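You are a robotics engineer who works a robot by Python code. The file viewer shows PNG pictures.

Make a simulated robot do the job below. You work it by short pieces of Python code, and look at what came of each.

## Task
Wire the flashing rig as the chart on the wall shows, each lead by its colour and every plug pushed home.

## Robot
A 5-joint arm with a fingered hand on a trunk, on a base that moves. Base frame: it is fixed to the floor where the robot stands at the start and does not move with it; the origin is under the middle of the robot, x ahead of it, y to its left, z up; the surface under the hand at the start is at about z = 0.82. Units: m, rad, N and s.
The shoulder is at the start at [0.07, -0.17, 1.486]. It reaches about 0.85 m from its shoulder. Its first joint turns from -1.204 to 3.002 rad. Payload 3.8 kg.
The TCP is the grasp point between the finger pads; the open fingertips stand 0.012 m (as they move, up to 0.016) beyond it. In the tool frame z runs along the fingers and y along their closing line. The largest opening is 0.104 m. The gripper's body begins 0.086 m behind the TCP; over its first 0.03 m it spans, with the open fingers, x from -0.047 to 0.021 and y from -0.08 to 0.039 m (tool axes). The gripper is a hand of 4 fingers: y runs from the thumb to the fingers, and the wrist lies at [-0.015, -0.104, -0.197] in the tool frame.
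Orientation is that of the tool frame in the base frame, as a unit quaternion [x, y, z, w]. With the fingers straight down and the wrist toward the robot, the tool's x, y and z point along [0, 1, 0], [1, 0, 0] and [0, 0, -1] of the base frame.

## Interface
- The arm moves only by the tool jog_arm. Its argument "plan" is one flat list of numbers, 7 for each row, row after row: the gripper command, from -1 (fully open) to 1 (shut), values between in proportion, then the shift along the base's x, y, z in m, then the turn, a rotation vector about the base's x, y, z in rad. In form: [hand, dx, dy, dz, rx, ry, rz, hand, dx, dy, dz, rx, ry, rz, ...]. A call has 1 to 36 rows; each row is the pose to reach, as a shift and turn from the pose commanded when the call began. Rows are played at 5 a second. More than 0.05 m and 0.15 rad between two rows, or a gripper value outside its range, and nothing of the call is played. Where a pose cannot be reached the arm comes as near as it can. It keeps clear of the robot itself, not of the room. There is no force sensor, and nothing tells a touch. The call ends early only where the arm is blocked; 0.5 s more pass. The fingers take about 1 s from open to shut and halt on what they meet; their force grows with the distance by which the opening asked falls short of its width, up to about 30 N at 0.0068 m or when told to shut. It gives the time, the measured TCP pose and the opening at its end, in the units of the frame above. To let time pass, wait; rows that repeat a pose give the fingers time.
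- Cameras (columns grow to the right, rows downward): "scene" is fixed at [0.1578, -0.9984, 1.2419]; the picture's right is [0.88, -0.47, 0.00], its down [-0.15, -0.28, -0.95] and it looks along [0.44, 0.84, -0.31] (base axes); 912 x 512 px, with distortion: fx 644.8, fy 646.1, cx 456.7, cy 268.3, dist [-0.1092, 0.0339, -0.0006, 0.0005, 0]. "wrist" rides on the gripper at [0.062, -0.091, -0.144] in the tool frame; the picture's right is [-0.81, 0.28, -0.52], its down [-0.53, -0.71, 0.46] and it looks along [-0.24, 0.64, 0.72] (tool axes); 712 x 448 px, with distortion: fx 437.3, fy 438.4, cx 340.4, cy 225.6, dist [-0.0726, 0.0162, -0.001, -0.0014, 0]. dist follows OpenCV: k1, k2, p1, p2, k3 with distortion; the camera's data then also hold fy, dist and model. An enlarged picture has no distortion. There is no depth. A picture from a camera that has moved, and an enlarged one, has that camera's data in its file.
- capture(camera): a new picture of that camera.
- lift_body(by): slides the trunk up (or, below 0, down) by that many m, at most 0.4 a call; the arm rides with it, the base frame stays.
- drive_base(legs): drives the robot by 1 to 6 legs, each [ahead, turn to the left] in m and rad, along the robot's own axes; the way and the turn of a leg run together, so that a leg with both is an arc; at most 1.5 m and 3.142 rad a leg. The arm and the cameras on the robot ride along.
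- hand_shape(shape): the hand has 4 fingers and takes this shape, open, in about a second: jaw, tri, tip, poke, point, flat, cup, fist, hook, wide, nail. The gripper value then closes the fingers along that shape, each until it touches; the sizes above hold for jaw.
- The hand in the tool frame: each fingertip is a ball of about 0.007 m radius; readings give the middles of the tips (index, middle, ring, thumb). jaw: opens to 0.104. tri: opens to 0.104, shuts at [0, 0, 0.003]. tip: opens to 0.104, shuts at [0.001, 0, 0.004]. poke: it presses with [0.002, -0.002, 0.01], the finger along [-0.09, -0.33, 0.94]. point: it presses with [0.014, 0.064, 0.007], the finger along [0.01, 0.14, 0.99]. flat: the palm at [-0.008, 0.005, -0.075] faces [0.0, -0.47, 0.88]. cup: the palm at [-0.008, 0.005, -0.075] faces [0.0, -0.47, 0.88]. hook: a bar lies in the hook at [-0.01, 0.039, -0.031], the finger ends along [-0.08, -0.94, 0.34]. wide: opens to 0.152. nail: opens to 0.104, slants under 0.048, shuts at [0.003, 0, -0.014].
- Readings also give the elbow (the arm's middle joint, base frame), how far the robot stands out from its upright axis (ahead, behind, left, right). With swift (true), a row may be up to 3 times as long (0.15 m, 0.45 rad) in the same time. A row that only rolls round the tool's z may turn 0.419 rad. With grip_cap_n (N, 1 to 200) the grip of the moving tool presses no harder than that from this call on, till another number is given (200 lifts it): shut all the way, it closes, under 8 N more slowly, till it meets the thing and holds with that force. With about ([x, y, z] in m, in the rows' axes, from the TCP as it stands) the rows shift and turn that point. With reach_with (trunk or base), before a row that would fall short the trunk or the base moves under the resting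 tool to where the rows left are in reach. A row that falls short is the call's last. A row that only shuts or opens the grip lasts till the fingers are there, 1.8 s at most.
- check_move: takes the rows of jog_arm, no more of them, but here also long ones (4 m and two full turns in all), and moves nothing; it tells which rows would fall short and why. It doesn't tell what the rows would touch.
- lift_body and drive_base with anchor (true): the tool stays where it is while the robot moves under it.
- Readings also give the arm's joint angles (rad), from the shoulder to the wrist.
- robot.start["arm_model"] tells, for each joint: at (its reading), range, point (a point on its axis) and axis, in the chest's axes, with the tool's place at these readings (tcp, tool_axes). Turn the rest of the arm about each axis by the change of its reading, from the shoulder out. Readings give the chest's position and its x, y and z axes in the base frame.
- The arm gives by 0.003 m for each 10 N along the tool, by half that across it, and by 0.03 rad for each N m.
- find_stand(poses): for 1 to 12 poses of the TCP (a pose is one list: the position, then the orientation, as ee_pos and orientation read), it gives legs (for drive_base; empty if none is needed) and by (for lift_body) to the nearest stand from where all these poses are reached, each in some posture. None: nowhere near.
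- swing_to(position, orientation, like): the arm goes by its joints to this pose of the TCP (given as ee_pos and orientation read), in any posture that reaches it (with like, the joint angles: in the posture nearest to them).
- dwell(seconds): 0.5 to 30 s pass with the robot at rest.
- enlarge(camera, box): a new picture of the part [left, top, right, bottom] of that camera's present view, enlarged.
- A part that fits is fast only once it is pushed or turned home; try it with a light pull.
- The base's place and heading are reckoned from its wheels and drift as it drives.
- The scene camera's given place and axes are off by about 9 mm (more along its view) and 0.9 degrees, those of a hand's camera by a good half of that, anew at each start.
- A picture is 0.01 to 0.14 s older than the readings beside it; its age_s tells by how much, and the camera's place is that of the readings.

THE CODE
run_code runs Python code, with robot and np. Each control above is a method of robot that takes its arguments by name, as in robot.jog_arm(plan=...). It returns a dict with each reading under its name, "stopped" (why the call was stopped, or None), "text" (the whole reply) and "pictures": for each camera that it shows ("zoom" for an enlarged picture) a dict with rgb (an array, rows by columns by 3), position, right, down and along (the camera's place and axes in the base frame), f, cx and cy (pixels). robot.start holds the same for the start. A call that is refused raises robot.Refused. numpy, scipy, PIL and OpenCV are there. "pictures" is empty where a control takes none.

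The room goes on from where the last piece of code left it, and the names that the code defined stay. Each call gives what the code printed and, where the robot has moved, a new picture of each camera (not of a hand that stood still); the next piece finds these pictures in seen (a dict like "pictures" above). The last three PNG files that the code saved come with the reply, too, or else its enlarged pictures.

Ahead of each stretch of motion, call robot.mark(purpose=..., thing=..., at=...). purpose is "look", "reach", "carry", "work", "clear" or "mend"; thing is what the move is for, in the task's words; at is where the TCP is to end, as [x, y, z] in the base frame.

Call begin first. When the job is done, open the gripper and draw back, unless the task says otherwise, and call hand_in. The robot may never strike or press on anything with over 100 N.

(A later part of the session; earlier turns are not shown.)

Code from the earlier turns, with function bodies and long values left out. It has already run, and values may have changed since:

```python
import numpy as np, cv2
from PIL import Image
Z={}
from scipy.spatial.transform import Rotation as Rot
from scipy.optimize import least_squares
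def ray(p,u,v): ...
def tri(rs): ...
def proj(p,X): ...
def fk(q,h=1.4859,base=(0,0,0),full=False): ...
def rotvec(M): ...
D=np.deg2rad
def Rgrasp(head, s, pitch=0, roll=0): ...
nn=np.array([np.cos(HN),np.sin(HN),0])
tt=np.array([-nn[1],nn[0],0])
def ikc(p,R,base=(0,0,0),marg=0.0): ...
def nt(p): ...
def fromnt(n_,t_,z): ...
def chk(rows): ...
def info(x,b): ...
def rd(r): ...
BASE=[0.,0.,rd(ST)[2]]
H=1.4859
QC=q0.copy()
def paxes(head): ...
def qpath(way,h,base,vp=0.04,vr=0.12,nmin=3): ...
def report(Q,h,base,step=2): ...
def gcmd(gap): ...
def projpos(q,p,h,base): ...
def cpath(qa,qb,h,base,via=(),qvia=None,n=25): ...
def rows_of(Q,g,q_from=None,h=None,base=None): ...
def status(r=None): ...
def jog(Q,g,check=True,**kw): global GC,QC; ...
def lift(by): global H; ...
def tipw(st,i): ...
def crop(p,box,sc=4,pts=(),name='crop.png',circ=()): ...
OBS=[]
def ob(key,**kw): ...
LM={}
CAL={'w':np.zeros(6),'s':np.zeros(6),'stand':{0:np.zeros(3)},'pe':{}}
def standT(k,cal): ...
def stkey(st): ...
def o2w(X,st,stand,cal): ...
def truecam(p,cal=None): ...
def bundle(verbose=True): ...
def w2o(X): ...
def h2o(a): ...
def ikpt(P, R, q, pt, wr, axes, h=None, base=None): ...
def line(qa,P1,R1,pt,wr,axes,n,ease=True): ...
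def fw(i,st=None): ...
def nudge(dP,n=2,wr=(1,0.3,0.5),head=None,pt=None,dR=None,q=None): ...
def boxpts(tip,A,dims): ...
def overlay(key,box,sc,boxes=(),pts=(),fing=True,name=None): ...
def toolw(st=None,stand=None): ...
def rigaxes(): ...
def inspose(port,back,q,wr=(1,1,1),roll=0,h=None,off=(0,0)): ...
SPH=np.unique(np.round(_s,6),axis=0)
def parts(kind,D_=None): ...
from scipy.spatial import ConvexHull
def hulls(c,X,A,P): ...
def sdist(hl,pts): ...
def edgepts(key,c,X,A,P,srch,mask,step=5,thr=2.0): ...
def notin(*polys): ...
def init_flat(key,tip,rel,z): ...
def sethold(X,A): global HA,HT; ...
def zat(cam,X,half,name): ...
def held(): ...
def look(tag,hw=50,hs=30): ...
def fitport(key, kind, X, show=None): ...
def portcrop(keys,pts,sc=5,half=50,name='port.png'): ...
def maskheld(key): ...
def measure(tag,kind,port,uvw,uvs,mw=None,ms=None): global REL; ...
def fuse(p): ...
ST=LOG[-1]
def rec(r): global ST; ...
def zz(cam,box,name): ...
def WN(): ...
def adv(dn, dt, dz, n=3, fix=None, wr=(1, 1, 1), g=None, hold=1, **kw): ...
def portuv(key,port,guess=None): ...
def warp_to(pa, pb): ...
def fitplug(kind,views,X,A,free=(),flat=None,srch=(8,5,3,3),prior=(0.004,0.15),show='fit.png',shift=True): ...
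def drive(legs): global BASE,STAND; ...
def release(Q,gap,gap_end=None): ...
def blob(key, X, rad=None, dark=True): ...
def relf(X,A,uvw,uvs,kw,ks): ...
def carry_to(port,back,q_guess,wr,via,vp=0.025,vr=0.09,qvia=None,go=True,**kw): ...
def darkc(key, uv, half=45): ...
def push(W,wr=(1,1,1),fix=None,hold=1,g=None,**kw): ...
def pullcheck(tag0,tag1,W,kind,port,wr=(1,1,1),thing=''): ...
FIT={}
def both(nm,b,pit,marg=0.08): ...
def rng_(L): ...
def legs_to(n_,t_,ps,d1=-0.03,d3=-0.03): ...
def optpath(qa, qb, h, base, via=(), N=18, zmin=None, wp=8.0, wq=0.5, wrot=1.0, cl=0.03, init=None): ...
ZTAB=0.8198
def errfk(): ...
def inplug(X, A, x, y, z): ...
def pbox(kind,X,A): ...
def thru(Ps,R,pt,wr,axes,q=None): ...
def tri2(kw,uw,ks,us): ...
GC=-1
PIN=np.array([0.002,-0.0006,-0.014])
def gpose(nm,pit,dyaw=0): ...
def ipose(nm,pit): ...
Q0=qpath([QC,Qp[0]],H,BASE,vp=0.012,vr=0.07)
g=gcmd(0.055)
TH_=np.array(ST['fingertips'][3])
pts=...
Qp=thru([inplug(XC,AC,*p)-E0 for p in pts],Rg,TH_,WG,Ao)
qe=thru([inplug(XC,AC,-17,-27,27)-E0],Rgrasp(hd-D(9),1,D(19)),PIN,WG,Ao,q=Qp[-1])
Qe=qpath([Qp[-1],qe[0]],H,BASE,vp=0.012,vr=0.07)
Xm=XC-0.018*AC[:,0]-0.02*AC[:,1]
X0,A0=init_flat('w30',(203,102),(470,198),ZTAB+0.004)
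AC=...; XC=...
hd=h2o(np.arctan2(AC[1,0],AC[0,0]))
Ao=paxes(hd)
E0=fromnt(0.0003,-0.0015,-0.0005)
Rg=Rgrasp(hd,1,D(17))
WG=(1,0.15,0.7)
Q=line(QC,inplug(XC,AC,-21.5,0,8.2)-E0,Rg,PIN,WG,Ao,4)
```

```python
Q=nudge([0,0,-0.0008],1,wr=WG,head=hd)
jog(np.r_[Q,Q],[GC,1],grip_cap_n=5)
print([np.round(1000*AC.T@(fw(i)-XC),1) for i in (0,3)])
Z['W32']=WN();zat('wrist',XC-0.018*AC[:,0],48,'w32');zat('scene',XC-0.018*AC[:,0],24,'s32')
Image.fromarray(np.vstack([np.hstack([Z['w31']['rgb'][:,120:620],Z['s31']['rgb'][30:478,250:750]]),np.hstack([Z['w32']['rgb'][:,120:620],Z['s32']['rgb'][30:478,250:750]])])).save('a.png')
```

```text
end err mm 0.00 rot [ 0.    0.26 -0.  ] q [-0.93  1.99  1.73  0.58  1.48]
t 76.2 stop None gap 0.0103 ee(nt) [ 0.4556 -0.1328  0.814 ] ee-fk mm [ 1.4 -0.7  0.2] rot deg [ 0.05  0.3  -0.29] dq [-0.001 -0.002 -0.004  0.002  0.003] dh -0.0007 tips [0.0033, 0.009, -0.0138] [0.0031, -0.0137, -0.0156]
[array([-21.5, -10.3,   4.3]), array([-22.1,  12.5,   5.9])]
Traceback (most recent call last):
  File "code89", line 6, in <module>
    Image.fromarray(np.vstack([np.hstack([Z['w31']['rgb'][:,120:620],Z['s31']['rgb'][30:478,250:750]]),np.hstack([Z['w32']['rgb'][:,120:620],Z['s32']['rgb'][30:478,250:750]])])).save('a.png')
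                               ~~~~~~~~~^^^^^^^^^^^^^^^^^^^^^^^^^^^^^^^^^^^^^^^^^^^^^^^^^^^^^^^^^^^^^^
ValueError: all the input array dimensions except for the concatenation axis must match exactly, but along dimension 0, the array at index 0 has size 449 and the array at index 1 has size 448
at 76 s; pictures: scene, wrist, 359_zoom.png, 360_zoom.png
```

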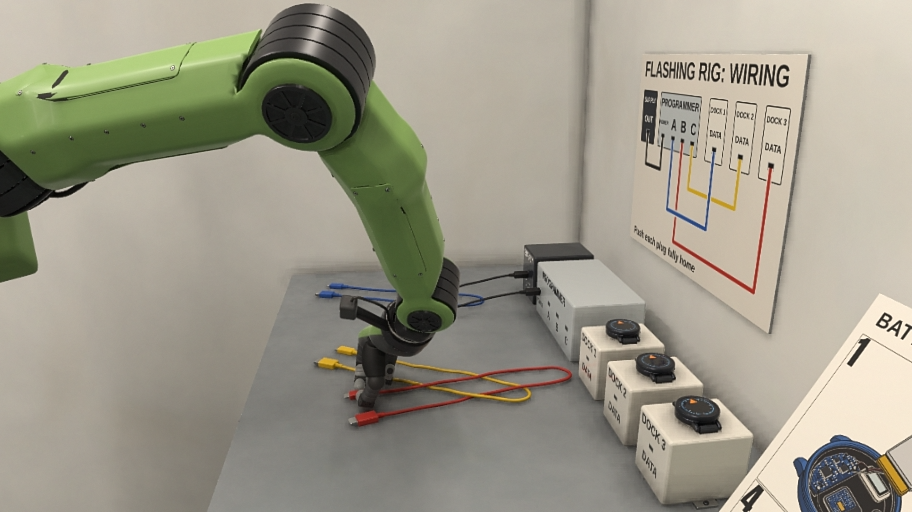

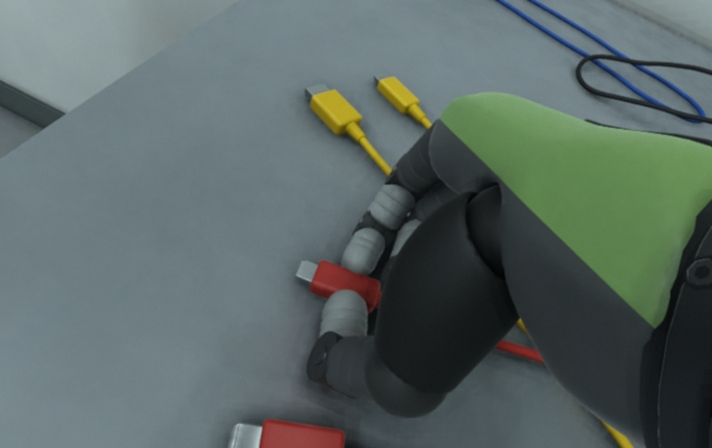

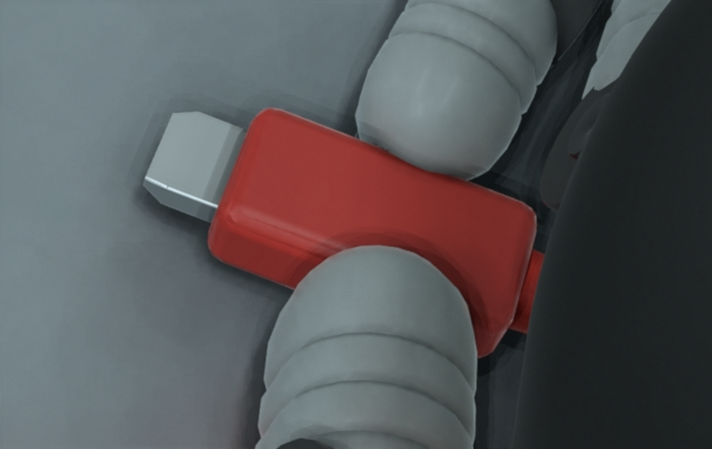

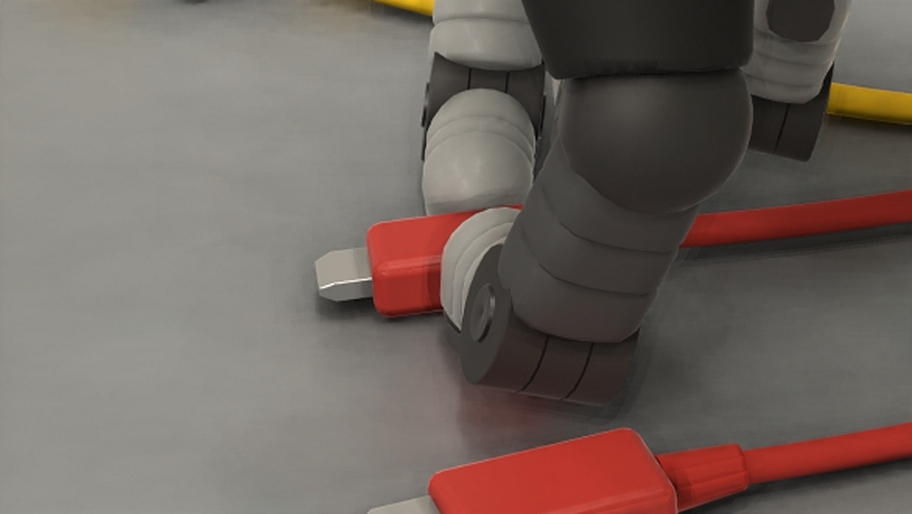

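```python
def pair(tags,wx=(120,620),sx=(250,750),name='a.png'):
    Image.fromarray(np.vstack([np.hstack([Z['w'+t]['rgb'][:448,wx[0]:wx[1]],Z['s'+t]['rgb'][30:478,sx[0]:sx[1]]]) for t in tags])).save(name)
robot.mark(purpose='carry',thing='red lead, narrow plug, to DOCK 3',at=[float(v) for v in w2o(LM['D3']-0.03*nn)])
Q=nudge([0,0,0.011],3,wr=WG,head=hd)
jog(Q,1)
Z['W33']=WN();zat('wrist',XC-0.018*AC[:,0]+[0,0,0.01],48,'w33');zat('scene',XC-0.018*AC[:,0]+[0,0,0.006],24,'s33')
```

```text
end err mm 0.00 rot [-0.04 -3.36  0.06] q [-0.93  2.01  1.7   0.66  1.53]
t 77.6 stop None gap 0.0089 ee(nt) [ 0.4536 -0.1341  0.8239] ee-fk mm [ 0.1 -1.9 -1. ] rot deg [-0.15 -0.3  -0.26] dq [-0.005 -0.002  0.003 -0.012 -0.001] dh 0.0022 tips [0.0033, 0.009, -0.0138] [0.0024, -0.0136, -0.0152]
at 78 s; pictures: scene, wrist, 366_zoom.png, 367_zoom.png
```

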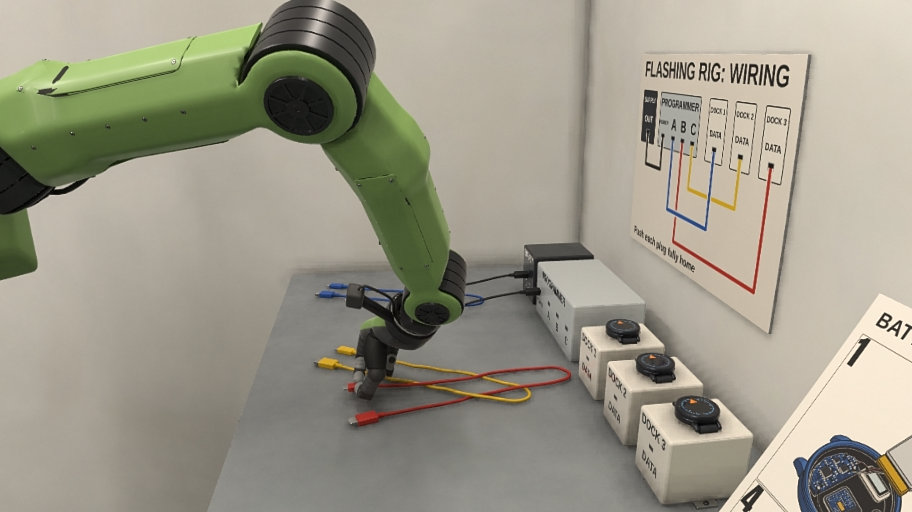

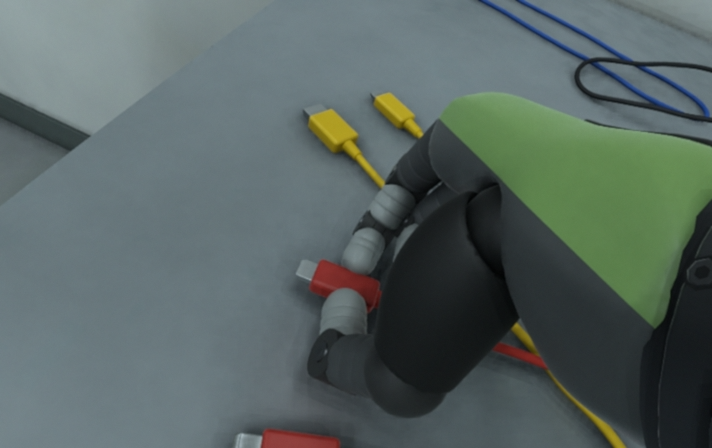

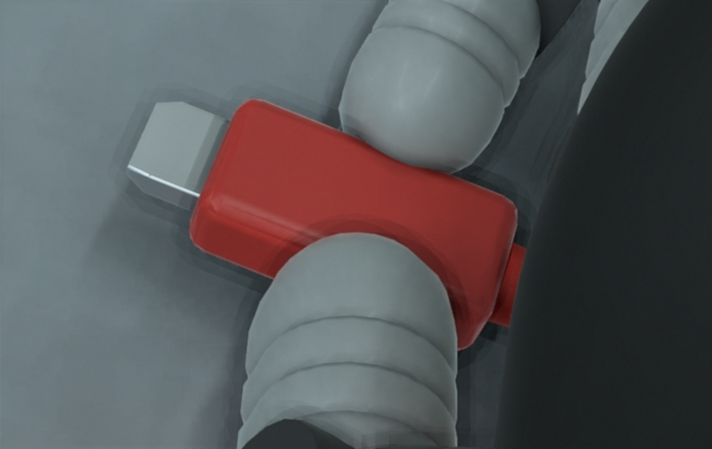

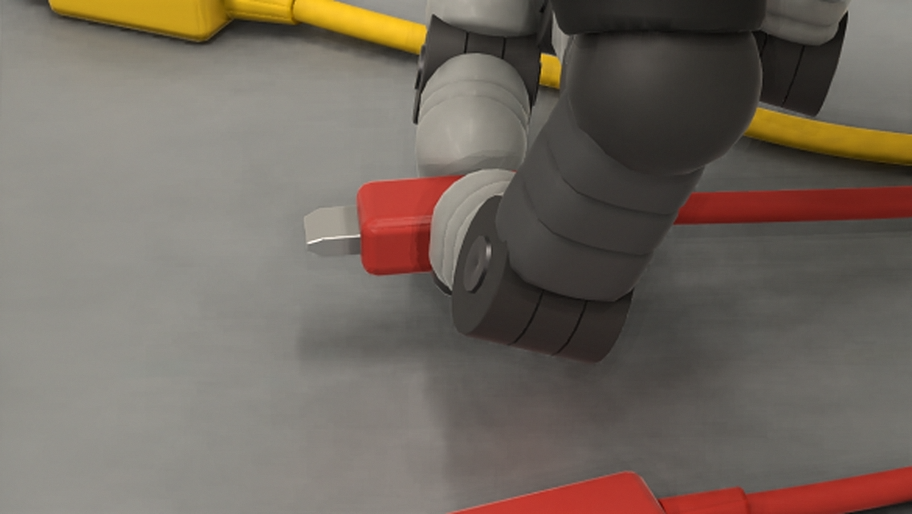

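```python
def nailmask(key):
    p=Z[key];c=truecam(p);st=p['st'];pw,Rw=toolw(st,p['stand']);f0,f3=np.array(st['fingertips'][0]),np.array(st['fingertips'][3])
    segs=[([f3,f3+[-0.003,-0.021,-0.005]],0.0097),([f3+[-0.003,-0.021,-0.005],f3+[-0.003,-0.02,-0.045]],0.0125),([f0,f0+[0,0.0145,-0.004]],0.008)]
    if p['cam']=='wrist': segs.append(([np.array([-0.0075,-0.039,-0.066]),np.array([-0.006,-0.03,-0.095])],0.0158))
    else: segs.append(([f0+[0,0.0145,-0.004],f0+[0,0.024,-0.03]],0.0105))
    H_=[]
    for seg,rad in segs:
        uv=proj(c,np.concatenate([pw+Rw@s+rad*SPH for s in seg]));H_.append(uv[ConvexHull(uv).vertices])
    return notin(*H_)
maskheld=nailmask
def fitheld(tag,kind,X=None,A=None,srch=(10,6,4,3),show='fit.png'):
    if X is None: X,A=held()
    X,A,_=fitplug(kind,{k:nailmask(k) for k in ('w'+tag,'s'+tag)},X,A,srch=srch,prior=(0.002,0.1),show=show);sethold(X,A)
    print('tips in plug frame',[np.round(1000*A.T@(fw(i)-X),1) for i in (0,3)]);return X,A
p2,R2=toolw(Z['w32']['st']);HT=R2.T@(XC-p2);HA=R2.T@AC
X,A=fitheld('33','C',show=None)
jog(np.array([QC,QC,QC]),1,grip_cap_n=11)
Z['W34']=WN();zat('wrist',XC-0.018*AC[:,0]+[0,0,0.01],48,'w34');zat('scene',XC-0.018*AC[:,0]+[0,0,0.006],24,'s34')
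X,A=fitheld('34','C')
```

```text
fit C n 159 med|r| 0.33 tip [ 0.4367 -0.1359  0.8357] head 185.59 pitch 1.96 roll 2.05 ray miss mm 0.53
HT [ 0.0219 -0.0014 -0.0042] axis [0.9443 0.008  0.3289]
tips in plug frame [array([-20.6, -10.5,   3.3]), array([-22.1,  12.1,   3.6])]
t 78.2 stop None gap 0.0088 ee(nt) [ 0.4538 -0.134   0.8239] ee-fk mm [ 0.3 -1.9 -1. ] rot deg [-0.04 -0.27 -0.28] dq [-0.003 -0.003  0.003 -0.012 -0.001] dh 0.0021 tips [0.0032, 0.009, -0.0136] [0.0024, -0.0136, -0.0152]
fit C n 158 med|r| 0.33 tip [ 0.4366 -0.1359  0.8357] head 186.18 pitch 1.93 roll 2.34 ray miss mm 0.38
HT [ 0.0222 -0.0015 -0.0041] axis [ 0.9442 -0.0023  0.3292]
tips in plug frame [array([-21.1, -10.3,   3.2]), array([-22.3,  12.3,   3.5])]
at 78 s; pictures: scene, wrist, fit.png
```

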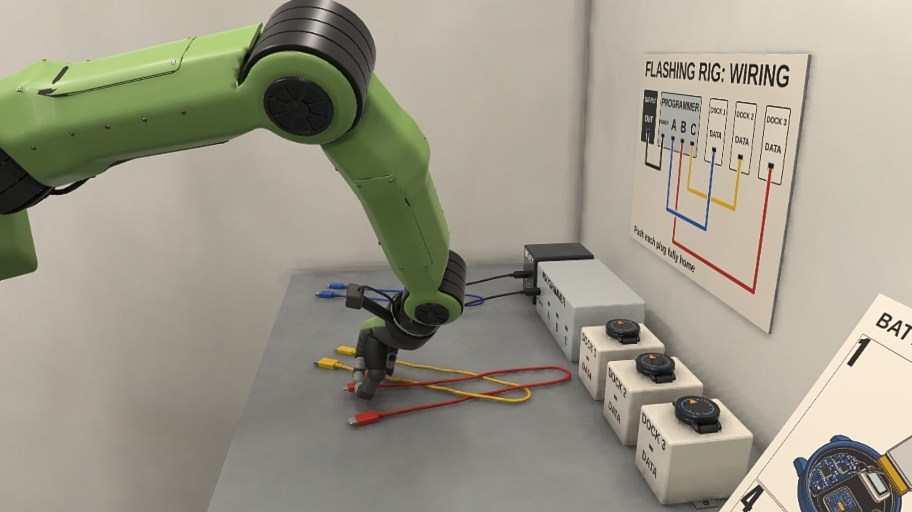

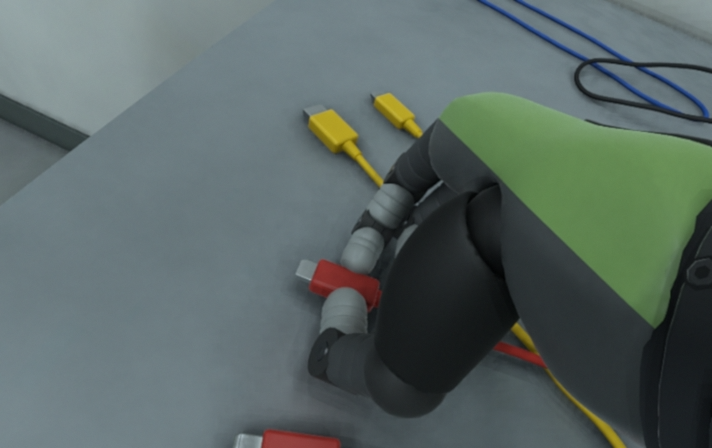

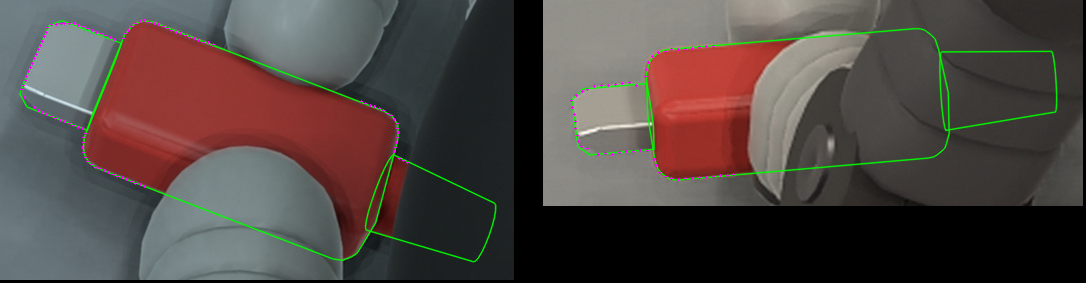

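```python
def insol(port,back,base=None):
    hn=h2o(rigaxes());A=paxes(hn);R=A@HA.T;P=w2o(LM[port])-A[:,0]*back-R@HT;return ikc(P,R,BASE if base is None else base)
for dps in (-4,-2,0,2):
    b=[BASE[0],BASE[1],BASE[2]+D(dps)]
    for back in (0.03,0.0,-0.01): print(dps,back,[info(x,b) for x in insol('D3',back,b)])
```

```text
-4 0.03 ['q=[ 0.33  0.81  1.15 -1.64  2.11] h=1.26 sv=0.105 dn=-1.0 dt=-0.9 dz=0.5 cl=0.06']
-4 0.0 ['q=[ 0.59  0.94  1.25 -1.91  1.87] h=1.09 sv=0.119 dn=-1.4 dt=-1.0 dz=-0.1 cl=0.03', 'q=[ 0.51  0.89  1.18 -1.8   1.95] h=1.15 sv=0.112 dn=-1.3 dt=-1.0 dz=0.1 cl=0.03']
-4 -0.01 []
-2 0.03 ['q=[ 0.3   0.79  1.03 -1.52  2.16] h=1.30 sv=0.096 dn=-1.0 dt=-0.9 dz=0.7 cl=0.06']
-2 0.0 ['q=[ 0.42  0.85  1.01 -1.59  2.06] h=1.24 sv=0.098 dn=-1.3 dt=-0.9 dz=0.5 cl=0.03']
-2 -0.01 ['q=[ 0.68  1.01  1.22 -1.96  1.8 ] h=1.05 sv=0.122 dn=-1.5 dt=-1.0 dz=-0.4 cl=0.02', 'q=[ 0.47  0.87  1.03 -1.64  2.01] h=1.21 sv=0.100 dn=-1.4 dt=-0.9 dz=0.3 cl=0.02']
0 0.03 ['q=[ 0.28  0.78  0.92 -1.42  2.2 ] h=1.33 sv=0.087 dn=-1.0 dt=-0.8 dz=0.8 cl=0.06']
0 0.0 ['q=[ 0.39  0.83  0.89 -1.47  2.11] h=1.28 sv=0.087 dn=-1.3 dt=-0.8 dz=0.7 cl=0.03']
0 -0.01 ['q=[ 0.43  0.85  0.89 -1.5   2.07] h=1.26 sv=0.089 dn=-1.4 dt=-0.8 dz=0.6 cl=0.02']
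2 0.03 ['q=[ 0.28  0.78  0.8  -1.33  2.23] h=1.36 sv=0.078 dn=-1.2 dt=-0.7 dz=0.9 cl=0.06']
2 0.0 ['q=[ 0.38  0.82  0.76 -1.36  2.15] h=1.31 sv=0.078 dn=-1.5 dt=-0.7 dz=0.8 cl=0.03']
2 -0.01 ['q=[ 0.42  0.84  0.76 -1.39  2.11] h=1.29 sv=0.079 dn=-1.6 dt=-0.7 dz=0.8 cl=0.02']
at 78 s; pictures: none, as the robot has not moved
```

```python
xi=max(insol('D3',-0.003),key=lambda x:x[5]);hi=xi[5];print(xi)
qi,e,er=inspose('D3',0.015,xi[:5],(1,1,1),h=hi);print(qi,e,er)
pb=fk(qi,hi,BASE)[0];N=18
way=optpath(QC,qi,hi,BASE,via=[(17/18,pb-0.014*nn+[0,0,0.004],60),(15/18,pb-0.05*nn+[0,0,0.02]+0.01*tt,10),(0.5,fromnt(0.57,-0.24,0.92),3)],zmin=lambda p:0.86)
Q=qpath(way,hi,BASE,vp=0.035,vr=0.12);report(Q,hi,BASE,3);print(len(Q))
print([np.round(nt(fk(q,hi,BASE)[0]+fk(q,hi,BASE)[1]@HT),3) for q in Q[-8:]])
c=chk(rows_of(Q,1));print(c)
if 'every row' in c and len(Q)<36: lift(hi-H)
```

```text
[ 0.4024  0.8361  0.8854 -1.4762  2.0998  1.2752]
[ 0.3226  0.8382  0.9996 -1.5589  2.1475] 4.5344516828325225e-05 [-2.1986  0.0445 -0.7511]
0 [-0.92  1.99  1.7   0.63  1.54] [ 0.458 -0.133  0.927] cl 0.146 xhead -175 z [-0.36 -0.03 -0.93]
3 [-0.9   1.85  1.72  0.4   1.64] [ 0.491 -0.141  0.902] cl 0.123 xhead 167 z [-0.29  0.07 -0.95]
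6 [-0.87  1.71  1.76  0.09  1.74] [ 0.526 -0.156  0.88 ] cl 0.104 xhead 147 z [-0.17  0.15 -0.97]
9 [-0.83  1.58  1.83 -0.25  1.83] [ 0.557 -0.177  0.866] cl 0.093 xhead 128 z [-0.04  0.18 -0.98]
12 [-0.76  1.45  1.88 -0.59  1.9 ] [ 0.584 -0.208  0.863] cl 0.090 xhead 109 z [ 0.11  0.17 -0.98]
15 [-0.66  1.3   1.88 -0.89  1.96] [ 0.609 -0.245  0.865] cl 0.091 xhead 90 z [ 0.24  0.13 -0.96]
18 [-0.51  1.16  1.83 -1.15  1.99] [ 0.634 -0.284  0.867] cl 0.091 xhead 70 z [ 0.33  0.06 -0.94]
21 [-0.32  1.04  1.7  -1.36  2.03] [ 0.659 -0.321  0.868] cl 0.090 xhead 50 z [ 0.38 -0.02 -0.92]
24 [-0.09  0.94  1.47 -1.51  2.07] [ 0.686 -0.351  0.865] cl 0.083 xhead 30 z [ 0.38 -0.09 -0.92]
27 [ 0.21  0.86  1.13 -1.56  2.12] [ 0.716 -0.364  0.857] cl 0.053 xhead 8 z [ 0.34 -0.09 -0.94]
29 [ 0.32  0.84  1.   -1.56  2.15] [ 0.724 -0.364  0.854] cl 0.045 xhead 1 z [ 0.33 -0.07 -0.94]
30
[array([ 0.681, -0.316,  0.877]), array([ 0.692, -0.328,  0.876]), array([ 0.703, -0.339,  0.875]), array([ 0.714, -0.347,  0.873]), array([ 0.724, -0.355,  0.871]), array([ 0.735, -0.359,  0.868]), array([ 0.741, -0.361,  0.866]), array([ 0.744, -0.362,  0.865])]
every row is in reach
t 80.0 stop None gap 0.0088 ee(nt) [ 0.4538 -0.1337  0.9299] ee-fk mm [ 0.3 -1.5 -0.2] rot deg [-0.01  0.08 -0.29] dq [-0.002 -0.002  0.    -0.005  0.001] dh -0.0000 tips [0.0032, 0.009, -0.0136] [0.0024, -0.0136, -0.0152]
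at 80 s; pictures: scene, wrist
```

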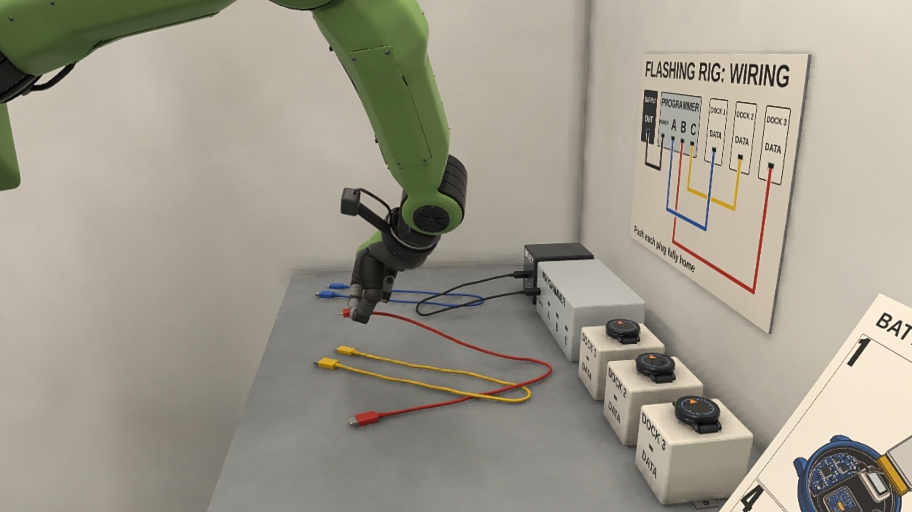

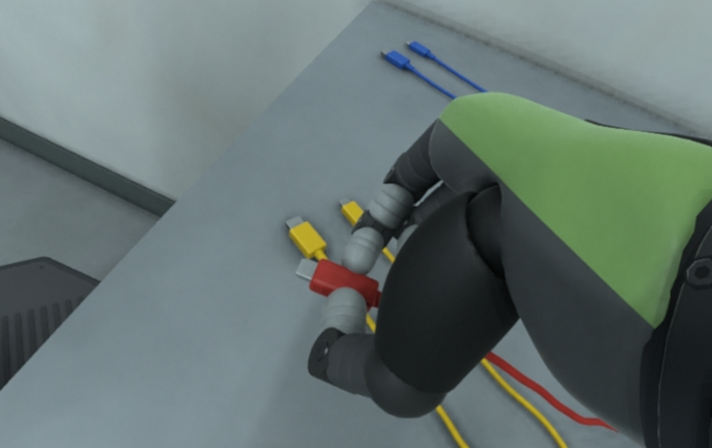

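```python
way=optpath(QC,qi,H,BASE,via=[(17/18,pb-0.014*nn+[0,0,0.005],60),(15/18,pb-0.05*nn+[0,0,0.03]+0.012*tt,20),(0.5,fromnt(0.57,-0.23,0.925),20)],zmin=lambda p:0.86)
Q=qpath(way,H,BASE,vp=0.035,vr=0.115);report(Q,H,BASE,4)
jog(np.r_[Q,Q[-1:]],1)
look('35',hw=62,hs=34);print(portuv('w35','D3'),portuv('s35','D3'))
```

```text
0 [-0.92  1.99  1.71  0.62  1.54] [ 0.457 -0.131  0.927] cl 0.146 xhead -175 z [-0.35 -0.03 -0.94]
4 [-0.88  1.84  1.83  0.17  1.64] [ 0.49  -0.125  0.9  ] cl 0.124 xhead 163 z [-0.19  0.08 -0.98]
8 [-0.83  1.7   2.   -0.37  1.72] [ 0.52  -0.138  0.889] cl 0.118 xhead 140 z [ 0.02  0.1  -0.99]
12 [-0.77  1.55  2.13 -0.89  1.8 ] [ 0.545 -0.174  0.902] cl 0.131 xhead 115 z [ 0.2   0.05 -0.98]
16 [-0.66  1.39  2.16 -1.29  1.88] [ 0.572 -0.227  0.919] cl 0.147 xhead 90 z [ 0.32 -0.04 -0.95]
20 [-0.48  1.19  2.   -1.49  1.94] [ 0.613 -0.285  0.912] cl 0.137 xhead 65 z [ 0.37 -0.09 -0.93]
24 [-0.22  1.02  1.69 -1.58  2.01] [ 0.659 -0.336  0.891] cl 0.113 xhead 40 z [ 0.37 -0.13 -0.92]
28 [ 0.12  0.88  1.25 -1.58  2.09] [ 0.705 -0.362  0.862] cl 0.064 xhead 15 z [ 0.34 -0.11 -0.93]
31 [ 0.32  0.84  1.   -1.56  2.15] [ 0.724 -0.364  0.854] cl 0.045 xhead 1 z [ 0.33 -0.07 -0.94]
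t 87.3 stop None gap 0.0083 ee(nt) [ 0.7245 -0.3656  0.8534] ee-fk mm [ 0.5 -1.8 -0.8] rot deg [ 0.04  0.19 -0.21] dq [ 0.007 -0.    -0.017  0.009 -0.003] dh 0.0013 tips [0.0032, 0.009, -0.0136] [0.0024, -0.0129, -0.0153]
[159.6405 158.1438] [613.4678 227.2823]
at 87 s; pictures: scene, wrist, 383_zoom.png, 384_zoom.png
```

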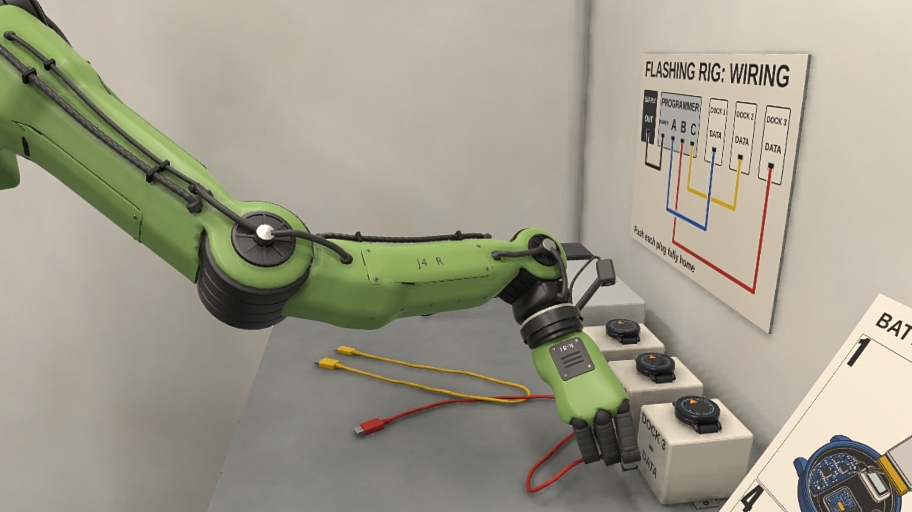

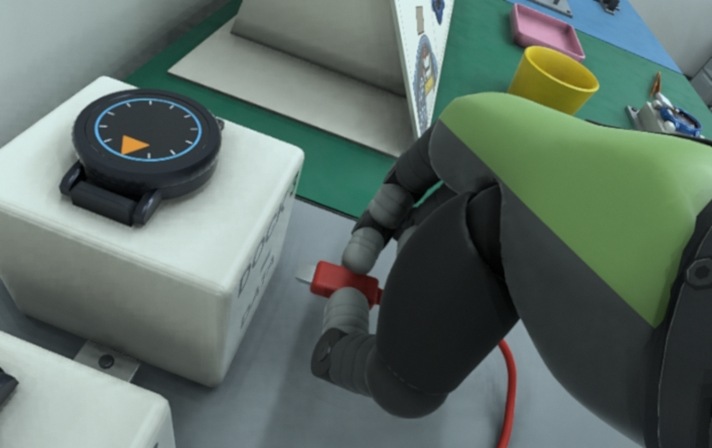

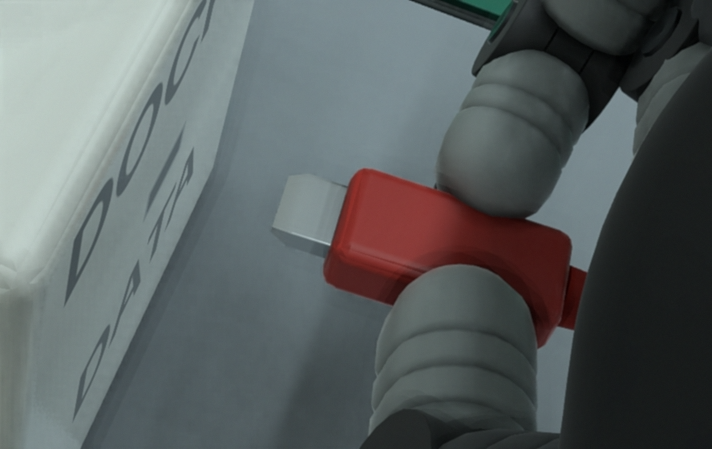

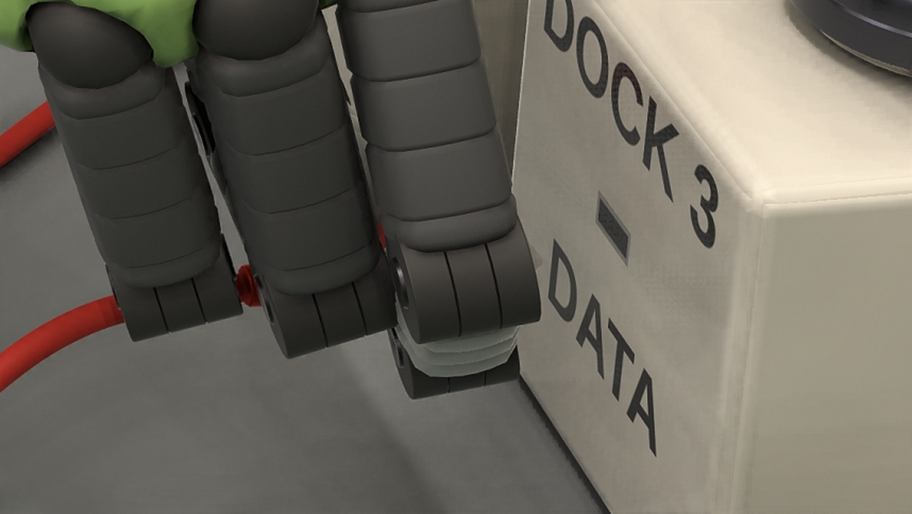

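```python
uw=darkc('w35',(165,170),60);us=darkc('s35',(613,228),45);print(uw,us)
zat('scene',LM['D3']-0.008*nn,12,'s35b');zat('wrist',LM['D3']-0.008*nn,34,'w35b')
print(portuv('w35b','D3'),portuv('s35b','D3'))
X,A=held();c=truecam(Z['s35b']);im=np.ascontiguousarray(Z['s35b']['rgb'].copy())
for V,E in hulls(c,X,A,parts('C'))[:1]: cv2.polylines(im,[np.round(V*16).astype(np.int32)],True,(0,255,0),1,cv2.LINE_AA,4)
Image.fromarray(np.hstack([im[:448,150:750],Z['w35b']['rgb'][:448,100:]])).save('a.png')
```

```text
w35 blob px 445 extent 35 80
s35 blob px 802 extent 31 60
[163.5461 172.0539] [612.4751 227.8678]
[230.9102 175.1863] [565.3468 248.1395]
at 87 s; pictures: a.png
```

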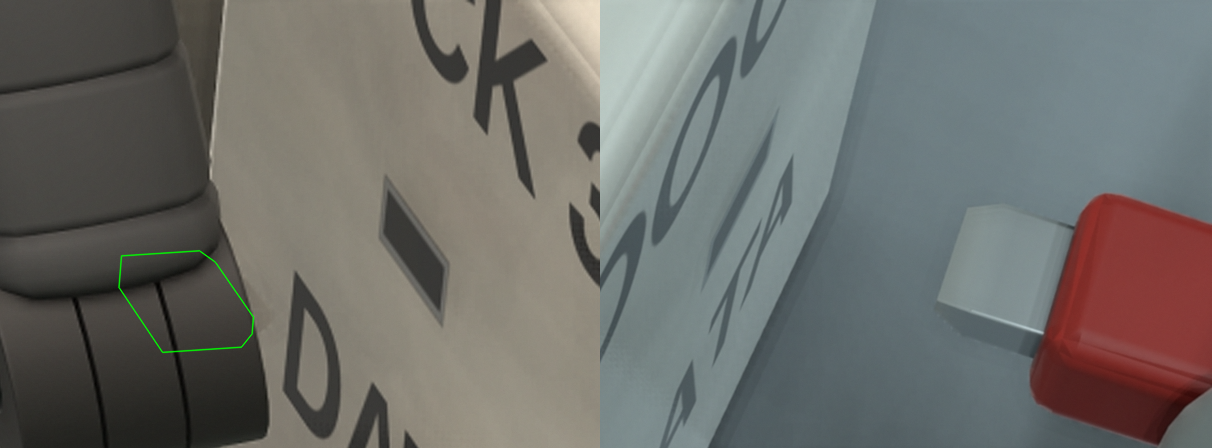

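```python
def stretch(key,box,sc,pts=(),lo=None,hi=None,polys=()):
    im=crop(Z[key],box,sc,name=None).astype(np.float32);im=cv2.GaussianBlur(im,(0,0),sc*0.5)
    a,b=np.percentile(im,[1,99.5]);a=a if lo is None else lo;b=b if hi is None else hi
    im=np.ascontiguousarray(np.clip((im-a)/(b-a)*255,0,255).astype(np.uint8))
    for u,v in pts: cv2.drawMarker(im,(int((u-box[0]+.5)*sc),int((v-box[1]+.5)*sc)),(255,0,255),cv2.MARKER_CROSS,10,1)
    for V in polys: cv2.polylines(im,[np.round(((V-box[:2]+.5)*sc-.5)*16).astype(np.int32)],True,(0,255,0),1,cv2.LINE_AA,4)
    for x in range(int(np.ceil(box[0]/20)*20),box[2],20): cv2.putText(im,str(x),(int((x-box[0])*sc)-2,12),0,0.35,(255,255,0));cv2.line(im,(int((x-box[0]+.5)*sc),14),(int((x-box[0]+.5)*sc),20),(255,255,0))
    for y in range(int(np.ceil(box[1]/20)*20),box[3],20): cv2.putText(im,str(y),(8,int((y-box[1])*sc)+5),0,0.35,(255,255,0));cv2.line(im,(0,int((y-box[1]+.5)*sc)),(6,int((y-box[1]+.5)*sc)),(255,255,0))
    return im
Image.fromarray(np.hstack([stretch('s35b',[360,230,470,380],4,lo=90,hi=165),stretch('w35b',[180,90,300,290],3)])).save('a.png')
```

```text
at 87 s; pictures: a.png
```

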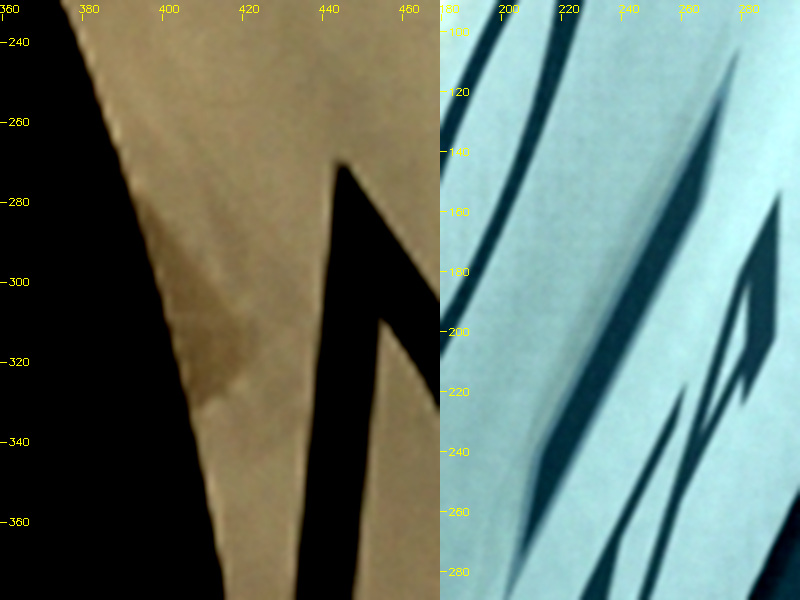

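```python
ob('w35b',D3=(241,195.5,2.5));ob('s35b',D3=(564.5,250.5,3));bundle()
def fit1(key,kind,srch=(10,6,4,3),show=None):
    X,A=held();X,A,_=fitplug(kind,{key:nailmask(key)},X,A,srch=srch,prior=(0.002,0.03),show=show);return X,A
def depth_by(kw,ks,X,A,local,uv):
    o=truecam(Z[kw])['position'];P=X+A@np.array(local)/1000;d=(P-o)/np.linalg.norm(P-o);c=truecam(Z[ks])
    so=least_squares(lambda s:proj(c,P+d*s[0]/1000)[0]-uv,[0.]);print('depth shift mm %.2f'%so.x[0],'resid px',np.round(so.fun,1));return X+d*so.x[0]/1000
def rel(X,kw,uvw,ks,uvs):
    P,e=tri([ray(truecam(Z[kw]),*uvw),ray(truecam(Z[ks]),*uvs)]);r=1000*paxes(rigaxes()).T@(P-X);print('port-tip mm',np.round(r,2),'miss %.2f'%(1000*e[0]));return r
X,A=fit1('w35','C',show='fit.png')
X=depth_by('w35','s35b',X,A,(0,-3.5,0),(422.5,316));sethold(X,A)
rel(X,'w35b',(241,195.5),'s35b',(564.5,250.5));print([np.round(1000*A.T@(fw(i)-X),1) for i in (0,3)])
print(nt(LM['D3']),np.rad2deg(rigaxes()))
```

```text
cost 42.25514992283211 w [ 0.001   0.0028 -0.0027 -0.0092 -0.0009 -0.0066] s [-0.0037  0.0074 -0.0152  0.0043 -0.0025  0.0063] stands {0: array([0., 0., 0.]), 1: array([ 0.0007, -0.0002,  0.0103]), 2: array([0.001 , 0.0034, 0.0039]), 3: array([ 0.0034,  0.0011, -0.0029])}
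  big w3_k f0 [-5.5147 -0.2828]
  big W17 B [ 1.255  -2.8641]
fit C n 81 med|r| 0.26 tip [ 0.7468 -0.363   0.8635] head 3.26 pitch 0.38 roll 0.29 ray miss mm 0.00
depth shift mm -1.03 resid px [-2.5  0.5]
HT [ 0.0225 -0.0028 -0.0044] axis [ 0.9469 -0.0751  0.3125]
port-tip mm [12.74  1.6   0.78] miss 0.02
[array([-22. ,  -9.9,   3.5]), array([-21.7,  12.1,   3.1])]
[ 0.7595 -0.3607  0.8651] -20.783328867607022
at 87 s; pictures: fit.png
```

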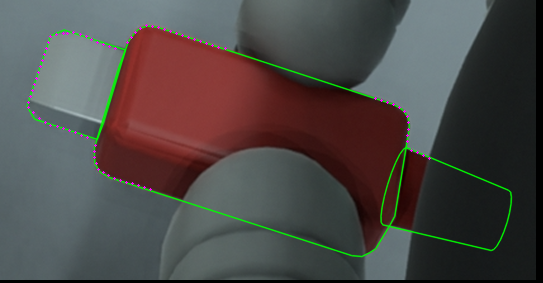

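```python
robot.mark(purpose='work',thing='red lead, narrow plug into DOCK 3',at=[float(v) for v in w2o(LM['D3']-0.015*nn)])
Afix=A@Rot.from_rotvec([D(-1.0),0,0]).as_matrix()
def preview(dn,dt,dz,fix,wr=(0.3,1,1)):
    hn=h2o(rigaxes());Ar=paxes(hn);v=paxes(rigaxes()).T@rotvec(paxes(rigaxes())@fix.T);Q=nudge(Ar@np.array([dn,dt,dz])/1000,1,wr,hn,HT,Ar@v)
preview(11.2,1.6,0.9,Afix);preview(18,1.6,0.9,Afix)
adv(11.2,1.6,0.9,4,fix=Afix,wr=(0.3,1,1))
def look2(tag,port):
    Z['W'+tag]=WN();X,A=held();zat('wrist',X-0.008*A[:,0],62,'w'+tag);zat('scene',LM[port]-0.004*nn,12,'s'+tag+'b');zat('wrist',LM[port]-0.004*nn,34,'w'+tag+'b')
    print('port px',portuv('w'+tag+'b',port),portuv('s'+tag+'b',port))
look2('36','D3')
```

```text
end err mm 0.00 rot [ 2.22 -0.03  0.08] q [ 0.43  0.83  0.88 -1.53  2.14]
end err mm 0.01 rot [ 3.3  -0.06  0.12] q [ 0.46  0.83  0.82 -1.5   2.12]
end err mm 0.00 rot [ 2.22 -0.03  0.08] q [ 0.43  0.83  0.88 -1.53  2.14]
t 88.4 stop None gap 0.0083 ee(nt) [ 0.7359 -0.3607  0.8554] ee-fk mm [ 1.  -0.3  0.3] rot deg [ 0.2  -0.04 -0.29] dq [ 0.005 -0.001 -0.01   0.005  0.003] dh 0.0013 tips [0.0032, 0.009, -0.0136] [0.0024, -0.0129, -0.0153]
port px [293.6608 202.6382] [509.5653 251.303 ]
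at 88 s; pictures: scene, wrist, 393_zoom.png, 394_zoom.png, 396_zoom.png
```

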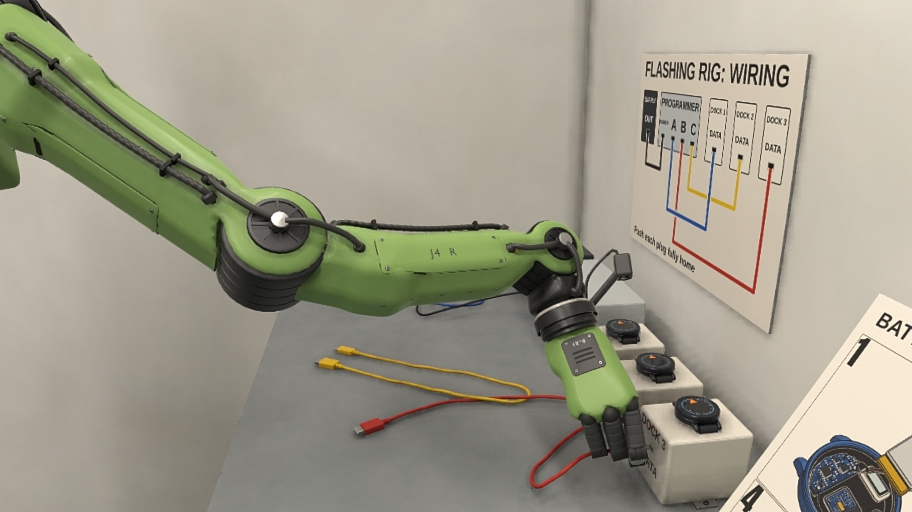

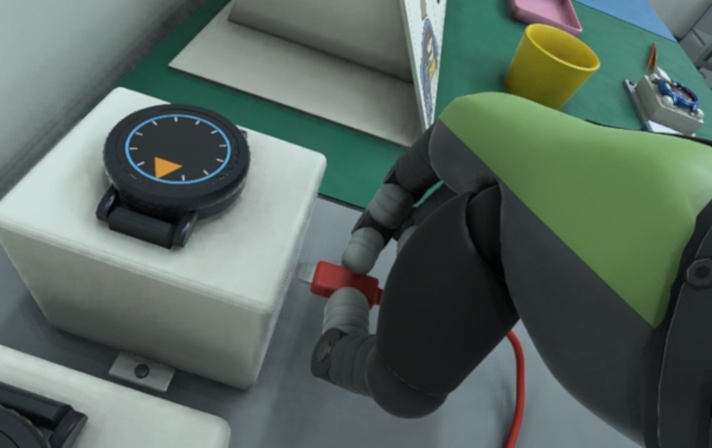

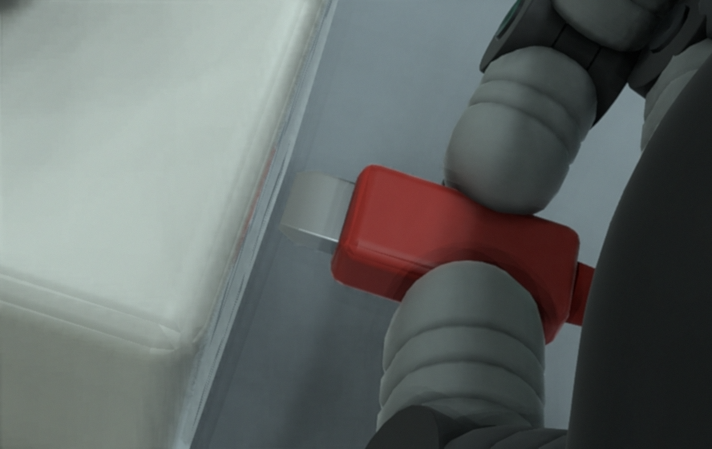

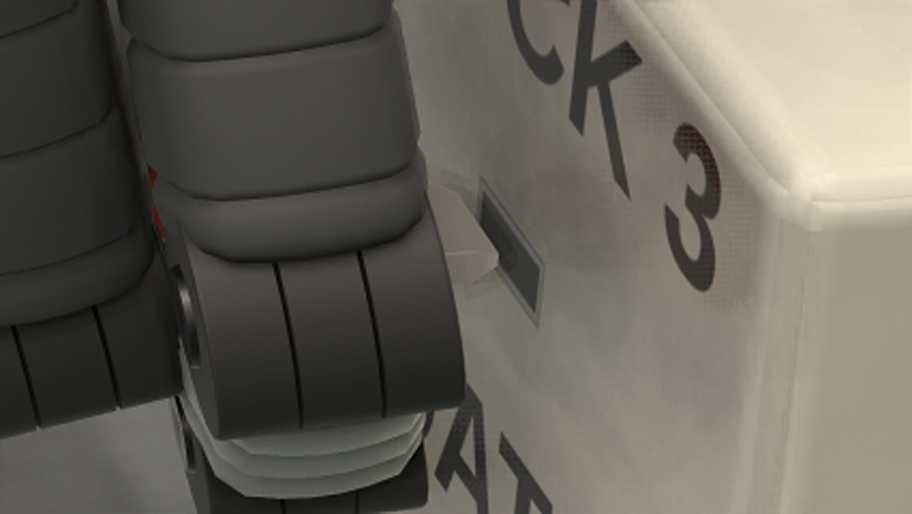

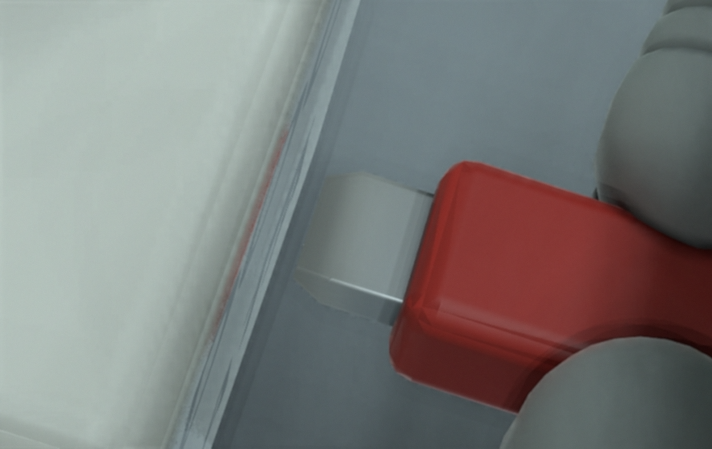

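```python
def orange(key,uv,half=25):
    im=Z[key]['rgb'].astype(np.float32);u,v=int(uv[0]),int(uv[1]);x0,y0=max(0,u-half),max(0,v-half);w=im[y0:v+half,x0:u+half];s=w[...,0]-w[...,2]
    s=np.clip((s-0.25*s.max())/(0.5*s.max()),0,1);ys,xs=np.mgrid[:s.shape[0],:s.shape[1]];return np.array([(s*xs).sum()/s.sum()+x0,(s*ys).sum()/s.sum()+y0])
ob('W35',o3=(*orange('W35',(133,147)),0.4),sc3=(106,361.5,0.7));ob('W36',o3=(*orange('W36',(166,169)),0.4),sc3=(141.5,371.5,0.7));ob('s_dock',o3=orange('s_dock',(524,213),18))
print(OBS[-5:])
bundle()
X,A=fit1('w36','C')
X=depth_by('w36','s36b',X,A,(0,-3.5,0),(499.5,261));sethold(X,A)
print('port-tip',1000*paxes(rigaxes()).T@(LM['D3']-X),CAL['pe'][ST['t']])
c=truecam(Z['s36b']);Ar=paxes(rigaxes())
Image.fromarray(stretch('s36b',[410,150,570,350],3,pts=[(499.5,261),proj(c,LM['D3'])[0],proj(c,LM['D3']-0.0035*Ar[:,1])[0]],lo=60,hi=160,polys=[hulls(c,X,A,parts('C'))[0][0]])).save('a.png')
```

```text
[('W35', 'o3', array([131.1231, 144.6049]), 0.4), ('W35', 'sc3', array([106. , 361.5]), 0.7), ('W36', 'o3', array([164.0612, 166.8463]), 0.4), ('W36', 'sc3', array([141.5, 371.5]), 0.7), ('s_dock', 'o3', array([522.9502, 213.5011]), 1.5)]
cost 43.149599628931924 w [ 0.001   0.0028 -0.0027 -0.0091 -0.001  -0.0067] s [-0.0036  0.0072 -0.0153  0.0041 -0.0026  0.0062] stands {0: array([0., 0., 0.]), 1: array([ 0.0007, -0.0003,  0.0105]), 2: array([0.001 , 0.0034, 0.004 ]), 3: array([ 0.0034,  0.0012, -0.0031])}
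  big w3_k f0 [-5.5146 -0.3581]
  big W17 B [ 1.257  -2.8636]
fit C n 68 med|r| 0.30 tip [ 0.7577 -0.3588  0.8662] head 0.79 pitch 1.35 roll 5.37 ray miss mm 0.00
depth shift mm 0.22 resid px [-3.1  0.5]
HT [ 0.0224 -0.0027 -0.0042] axis [ 0.9513 -0.0895  0.2949]
port-tip [ 1.8423 -1.609  -0.9178] [-0.0003 -0.0001 -0.0002]
at 88 s; pictures: a.png
```

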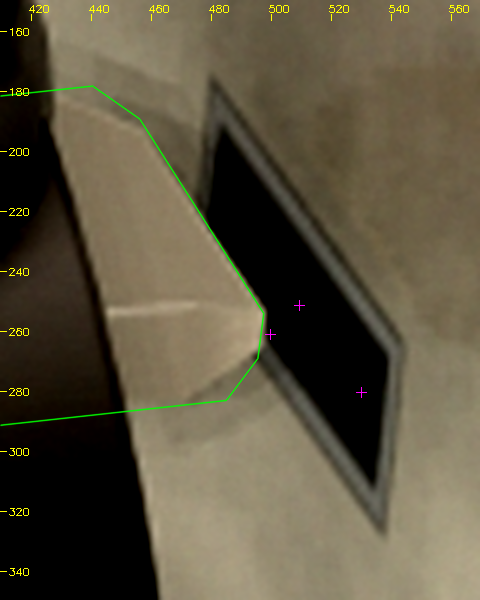

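```python
Afix=paxes(rigaxes())@Rot.from_euler('ZYX',[0.8,-1.0,3.0],degrees=True).as_matrix()
adv(1.3,-1.5,-0.9,2,fix=Afix,wr=(0.3,1,1))
def mouth(tag,port,lm,uvo):
    Z['W'+tag]=WN();X,A=held();zat('wrist',X-0.008*A[:,0],62,'w'+tag);zat('scene',LM[port]-0.004*nn,12,'s'+tag+'b')
    k='W'+tag;ob(k,**{lm:(*orange(k,proj(truecam(Z[k]),LM[lm])[0]),0.4)});bundle(False)
    X,A=fit1('w'+tag,'C');c=truecam(Z['s'+tag+'b']);Ar=paxes(rigaxes())
    print('port-tip (wrist only)',1000*Ar.T@(LM[port]-X),'corner px',proj(c,X+A@[0,-0.0035,0])[0])
    u,v=proj(c,LM[port])[0].astype(int)
    Image.fromarray(np.hstack([stretch('s'+tag+'b',[u-100,v-100,u+60,v+100],3,lo=50,hi=160),stretch('s'+tag+'b',[u-100,v-100,u+60,v+100],3,pts=[proj(c,LM[port]-0.0035*Ar[:,1])[0]],lo=50,hi=160,polys=[hulls(c,X,A,parts('C'))[0][0]])])).save('a.png')
    return X,A
X,A=mouth('37','D3','o3',None)
```

```text
end err mm 0.01 rot [ 3.56 -0.07  0.12] q [ 0.46  0.82  0.83 -1.53  2.12]
t 89.1 stop None gap 0.0083 ee(nt) [ 0.7376 -0.3624  0.8538] ee-fk mm [ 1.6 -0.8 -0.7] rot deg [ 0.25 -0.11 -0.48] dq [ 0.005 -0.001 -0.012  0.007  0.005] dh 0.0013 tips [0.0032, 0.009, -0.0136] [0.0024, -0.0129, -0.0153]
fit C n 77 med|r| 0.31 tip [ 0.7588 -0.3611  0.8644] head -0.01 pitch 0.32 roll 6.16 ray miss mm 0.00
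port-tip (wrist only) [0.7827 0.674  0.6846] corner px [522.3667 299.6895]
at 89 s; pictures: scene, wrist, a.png
```

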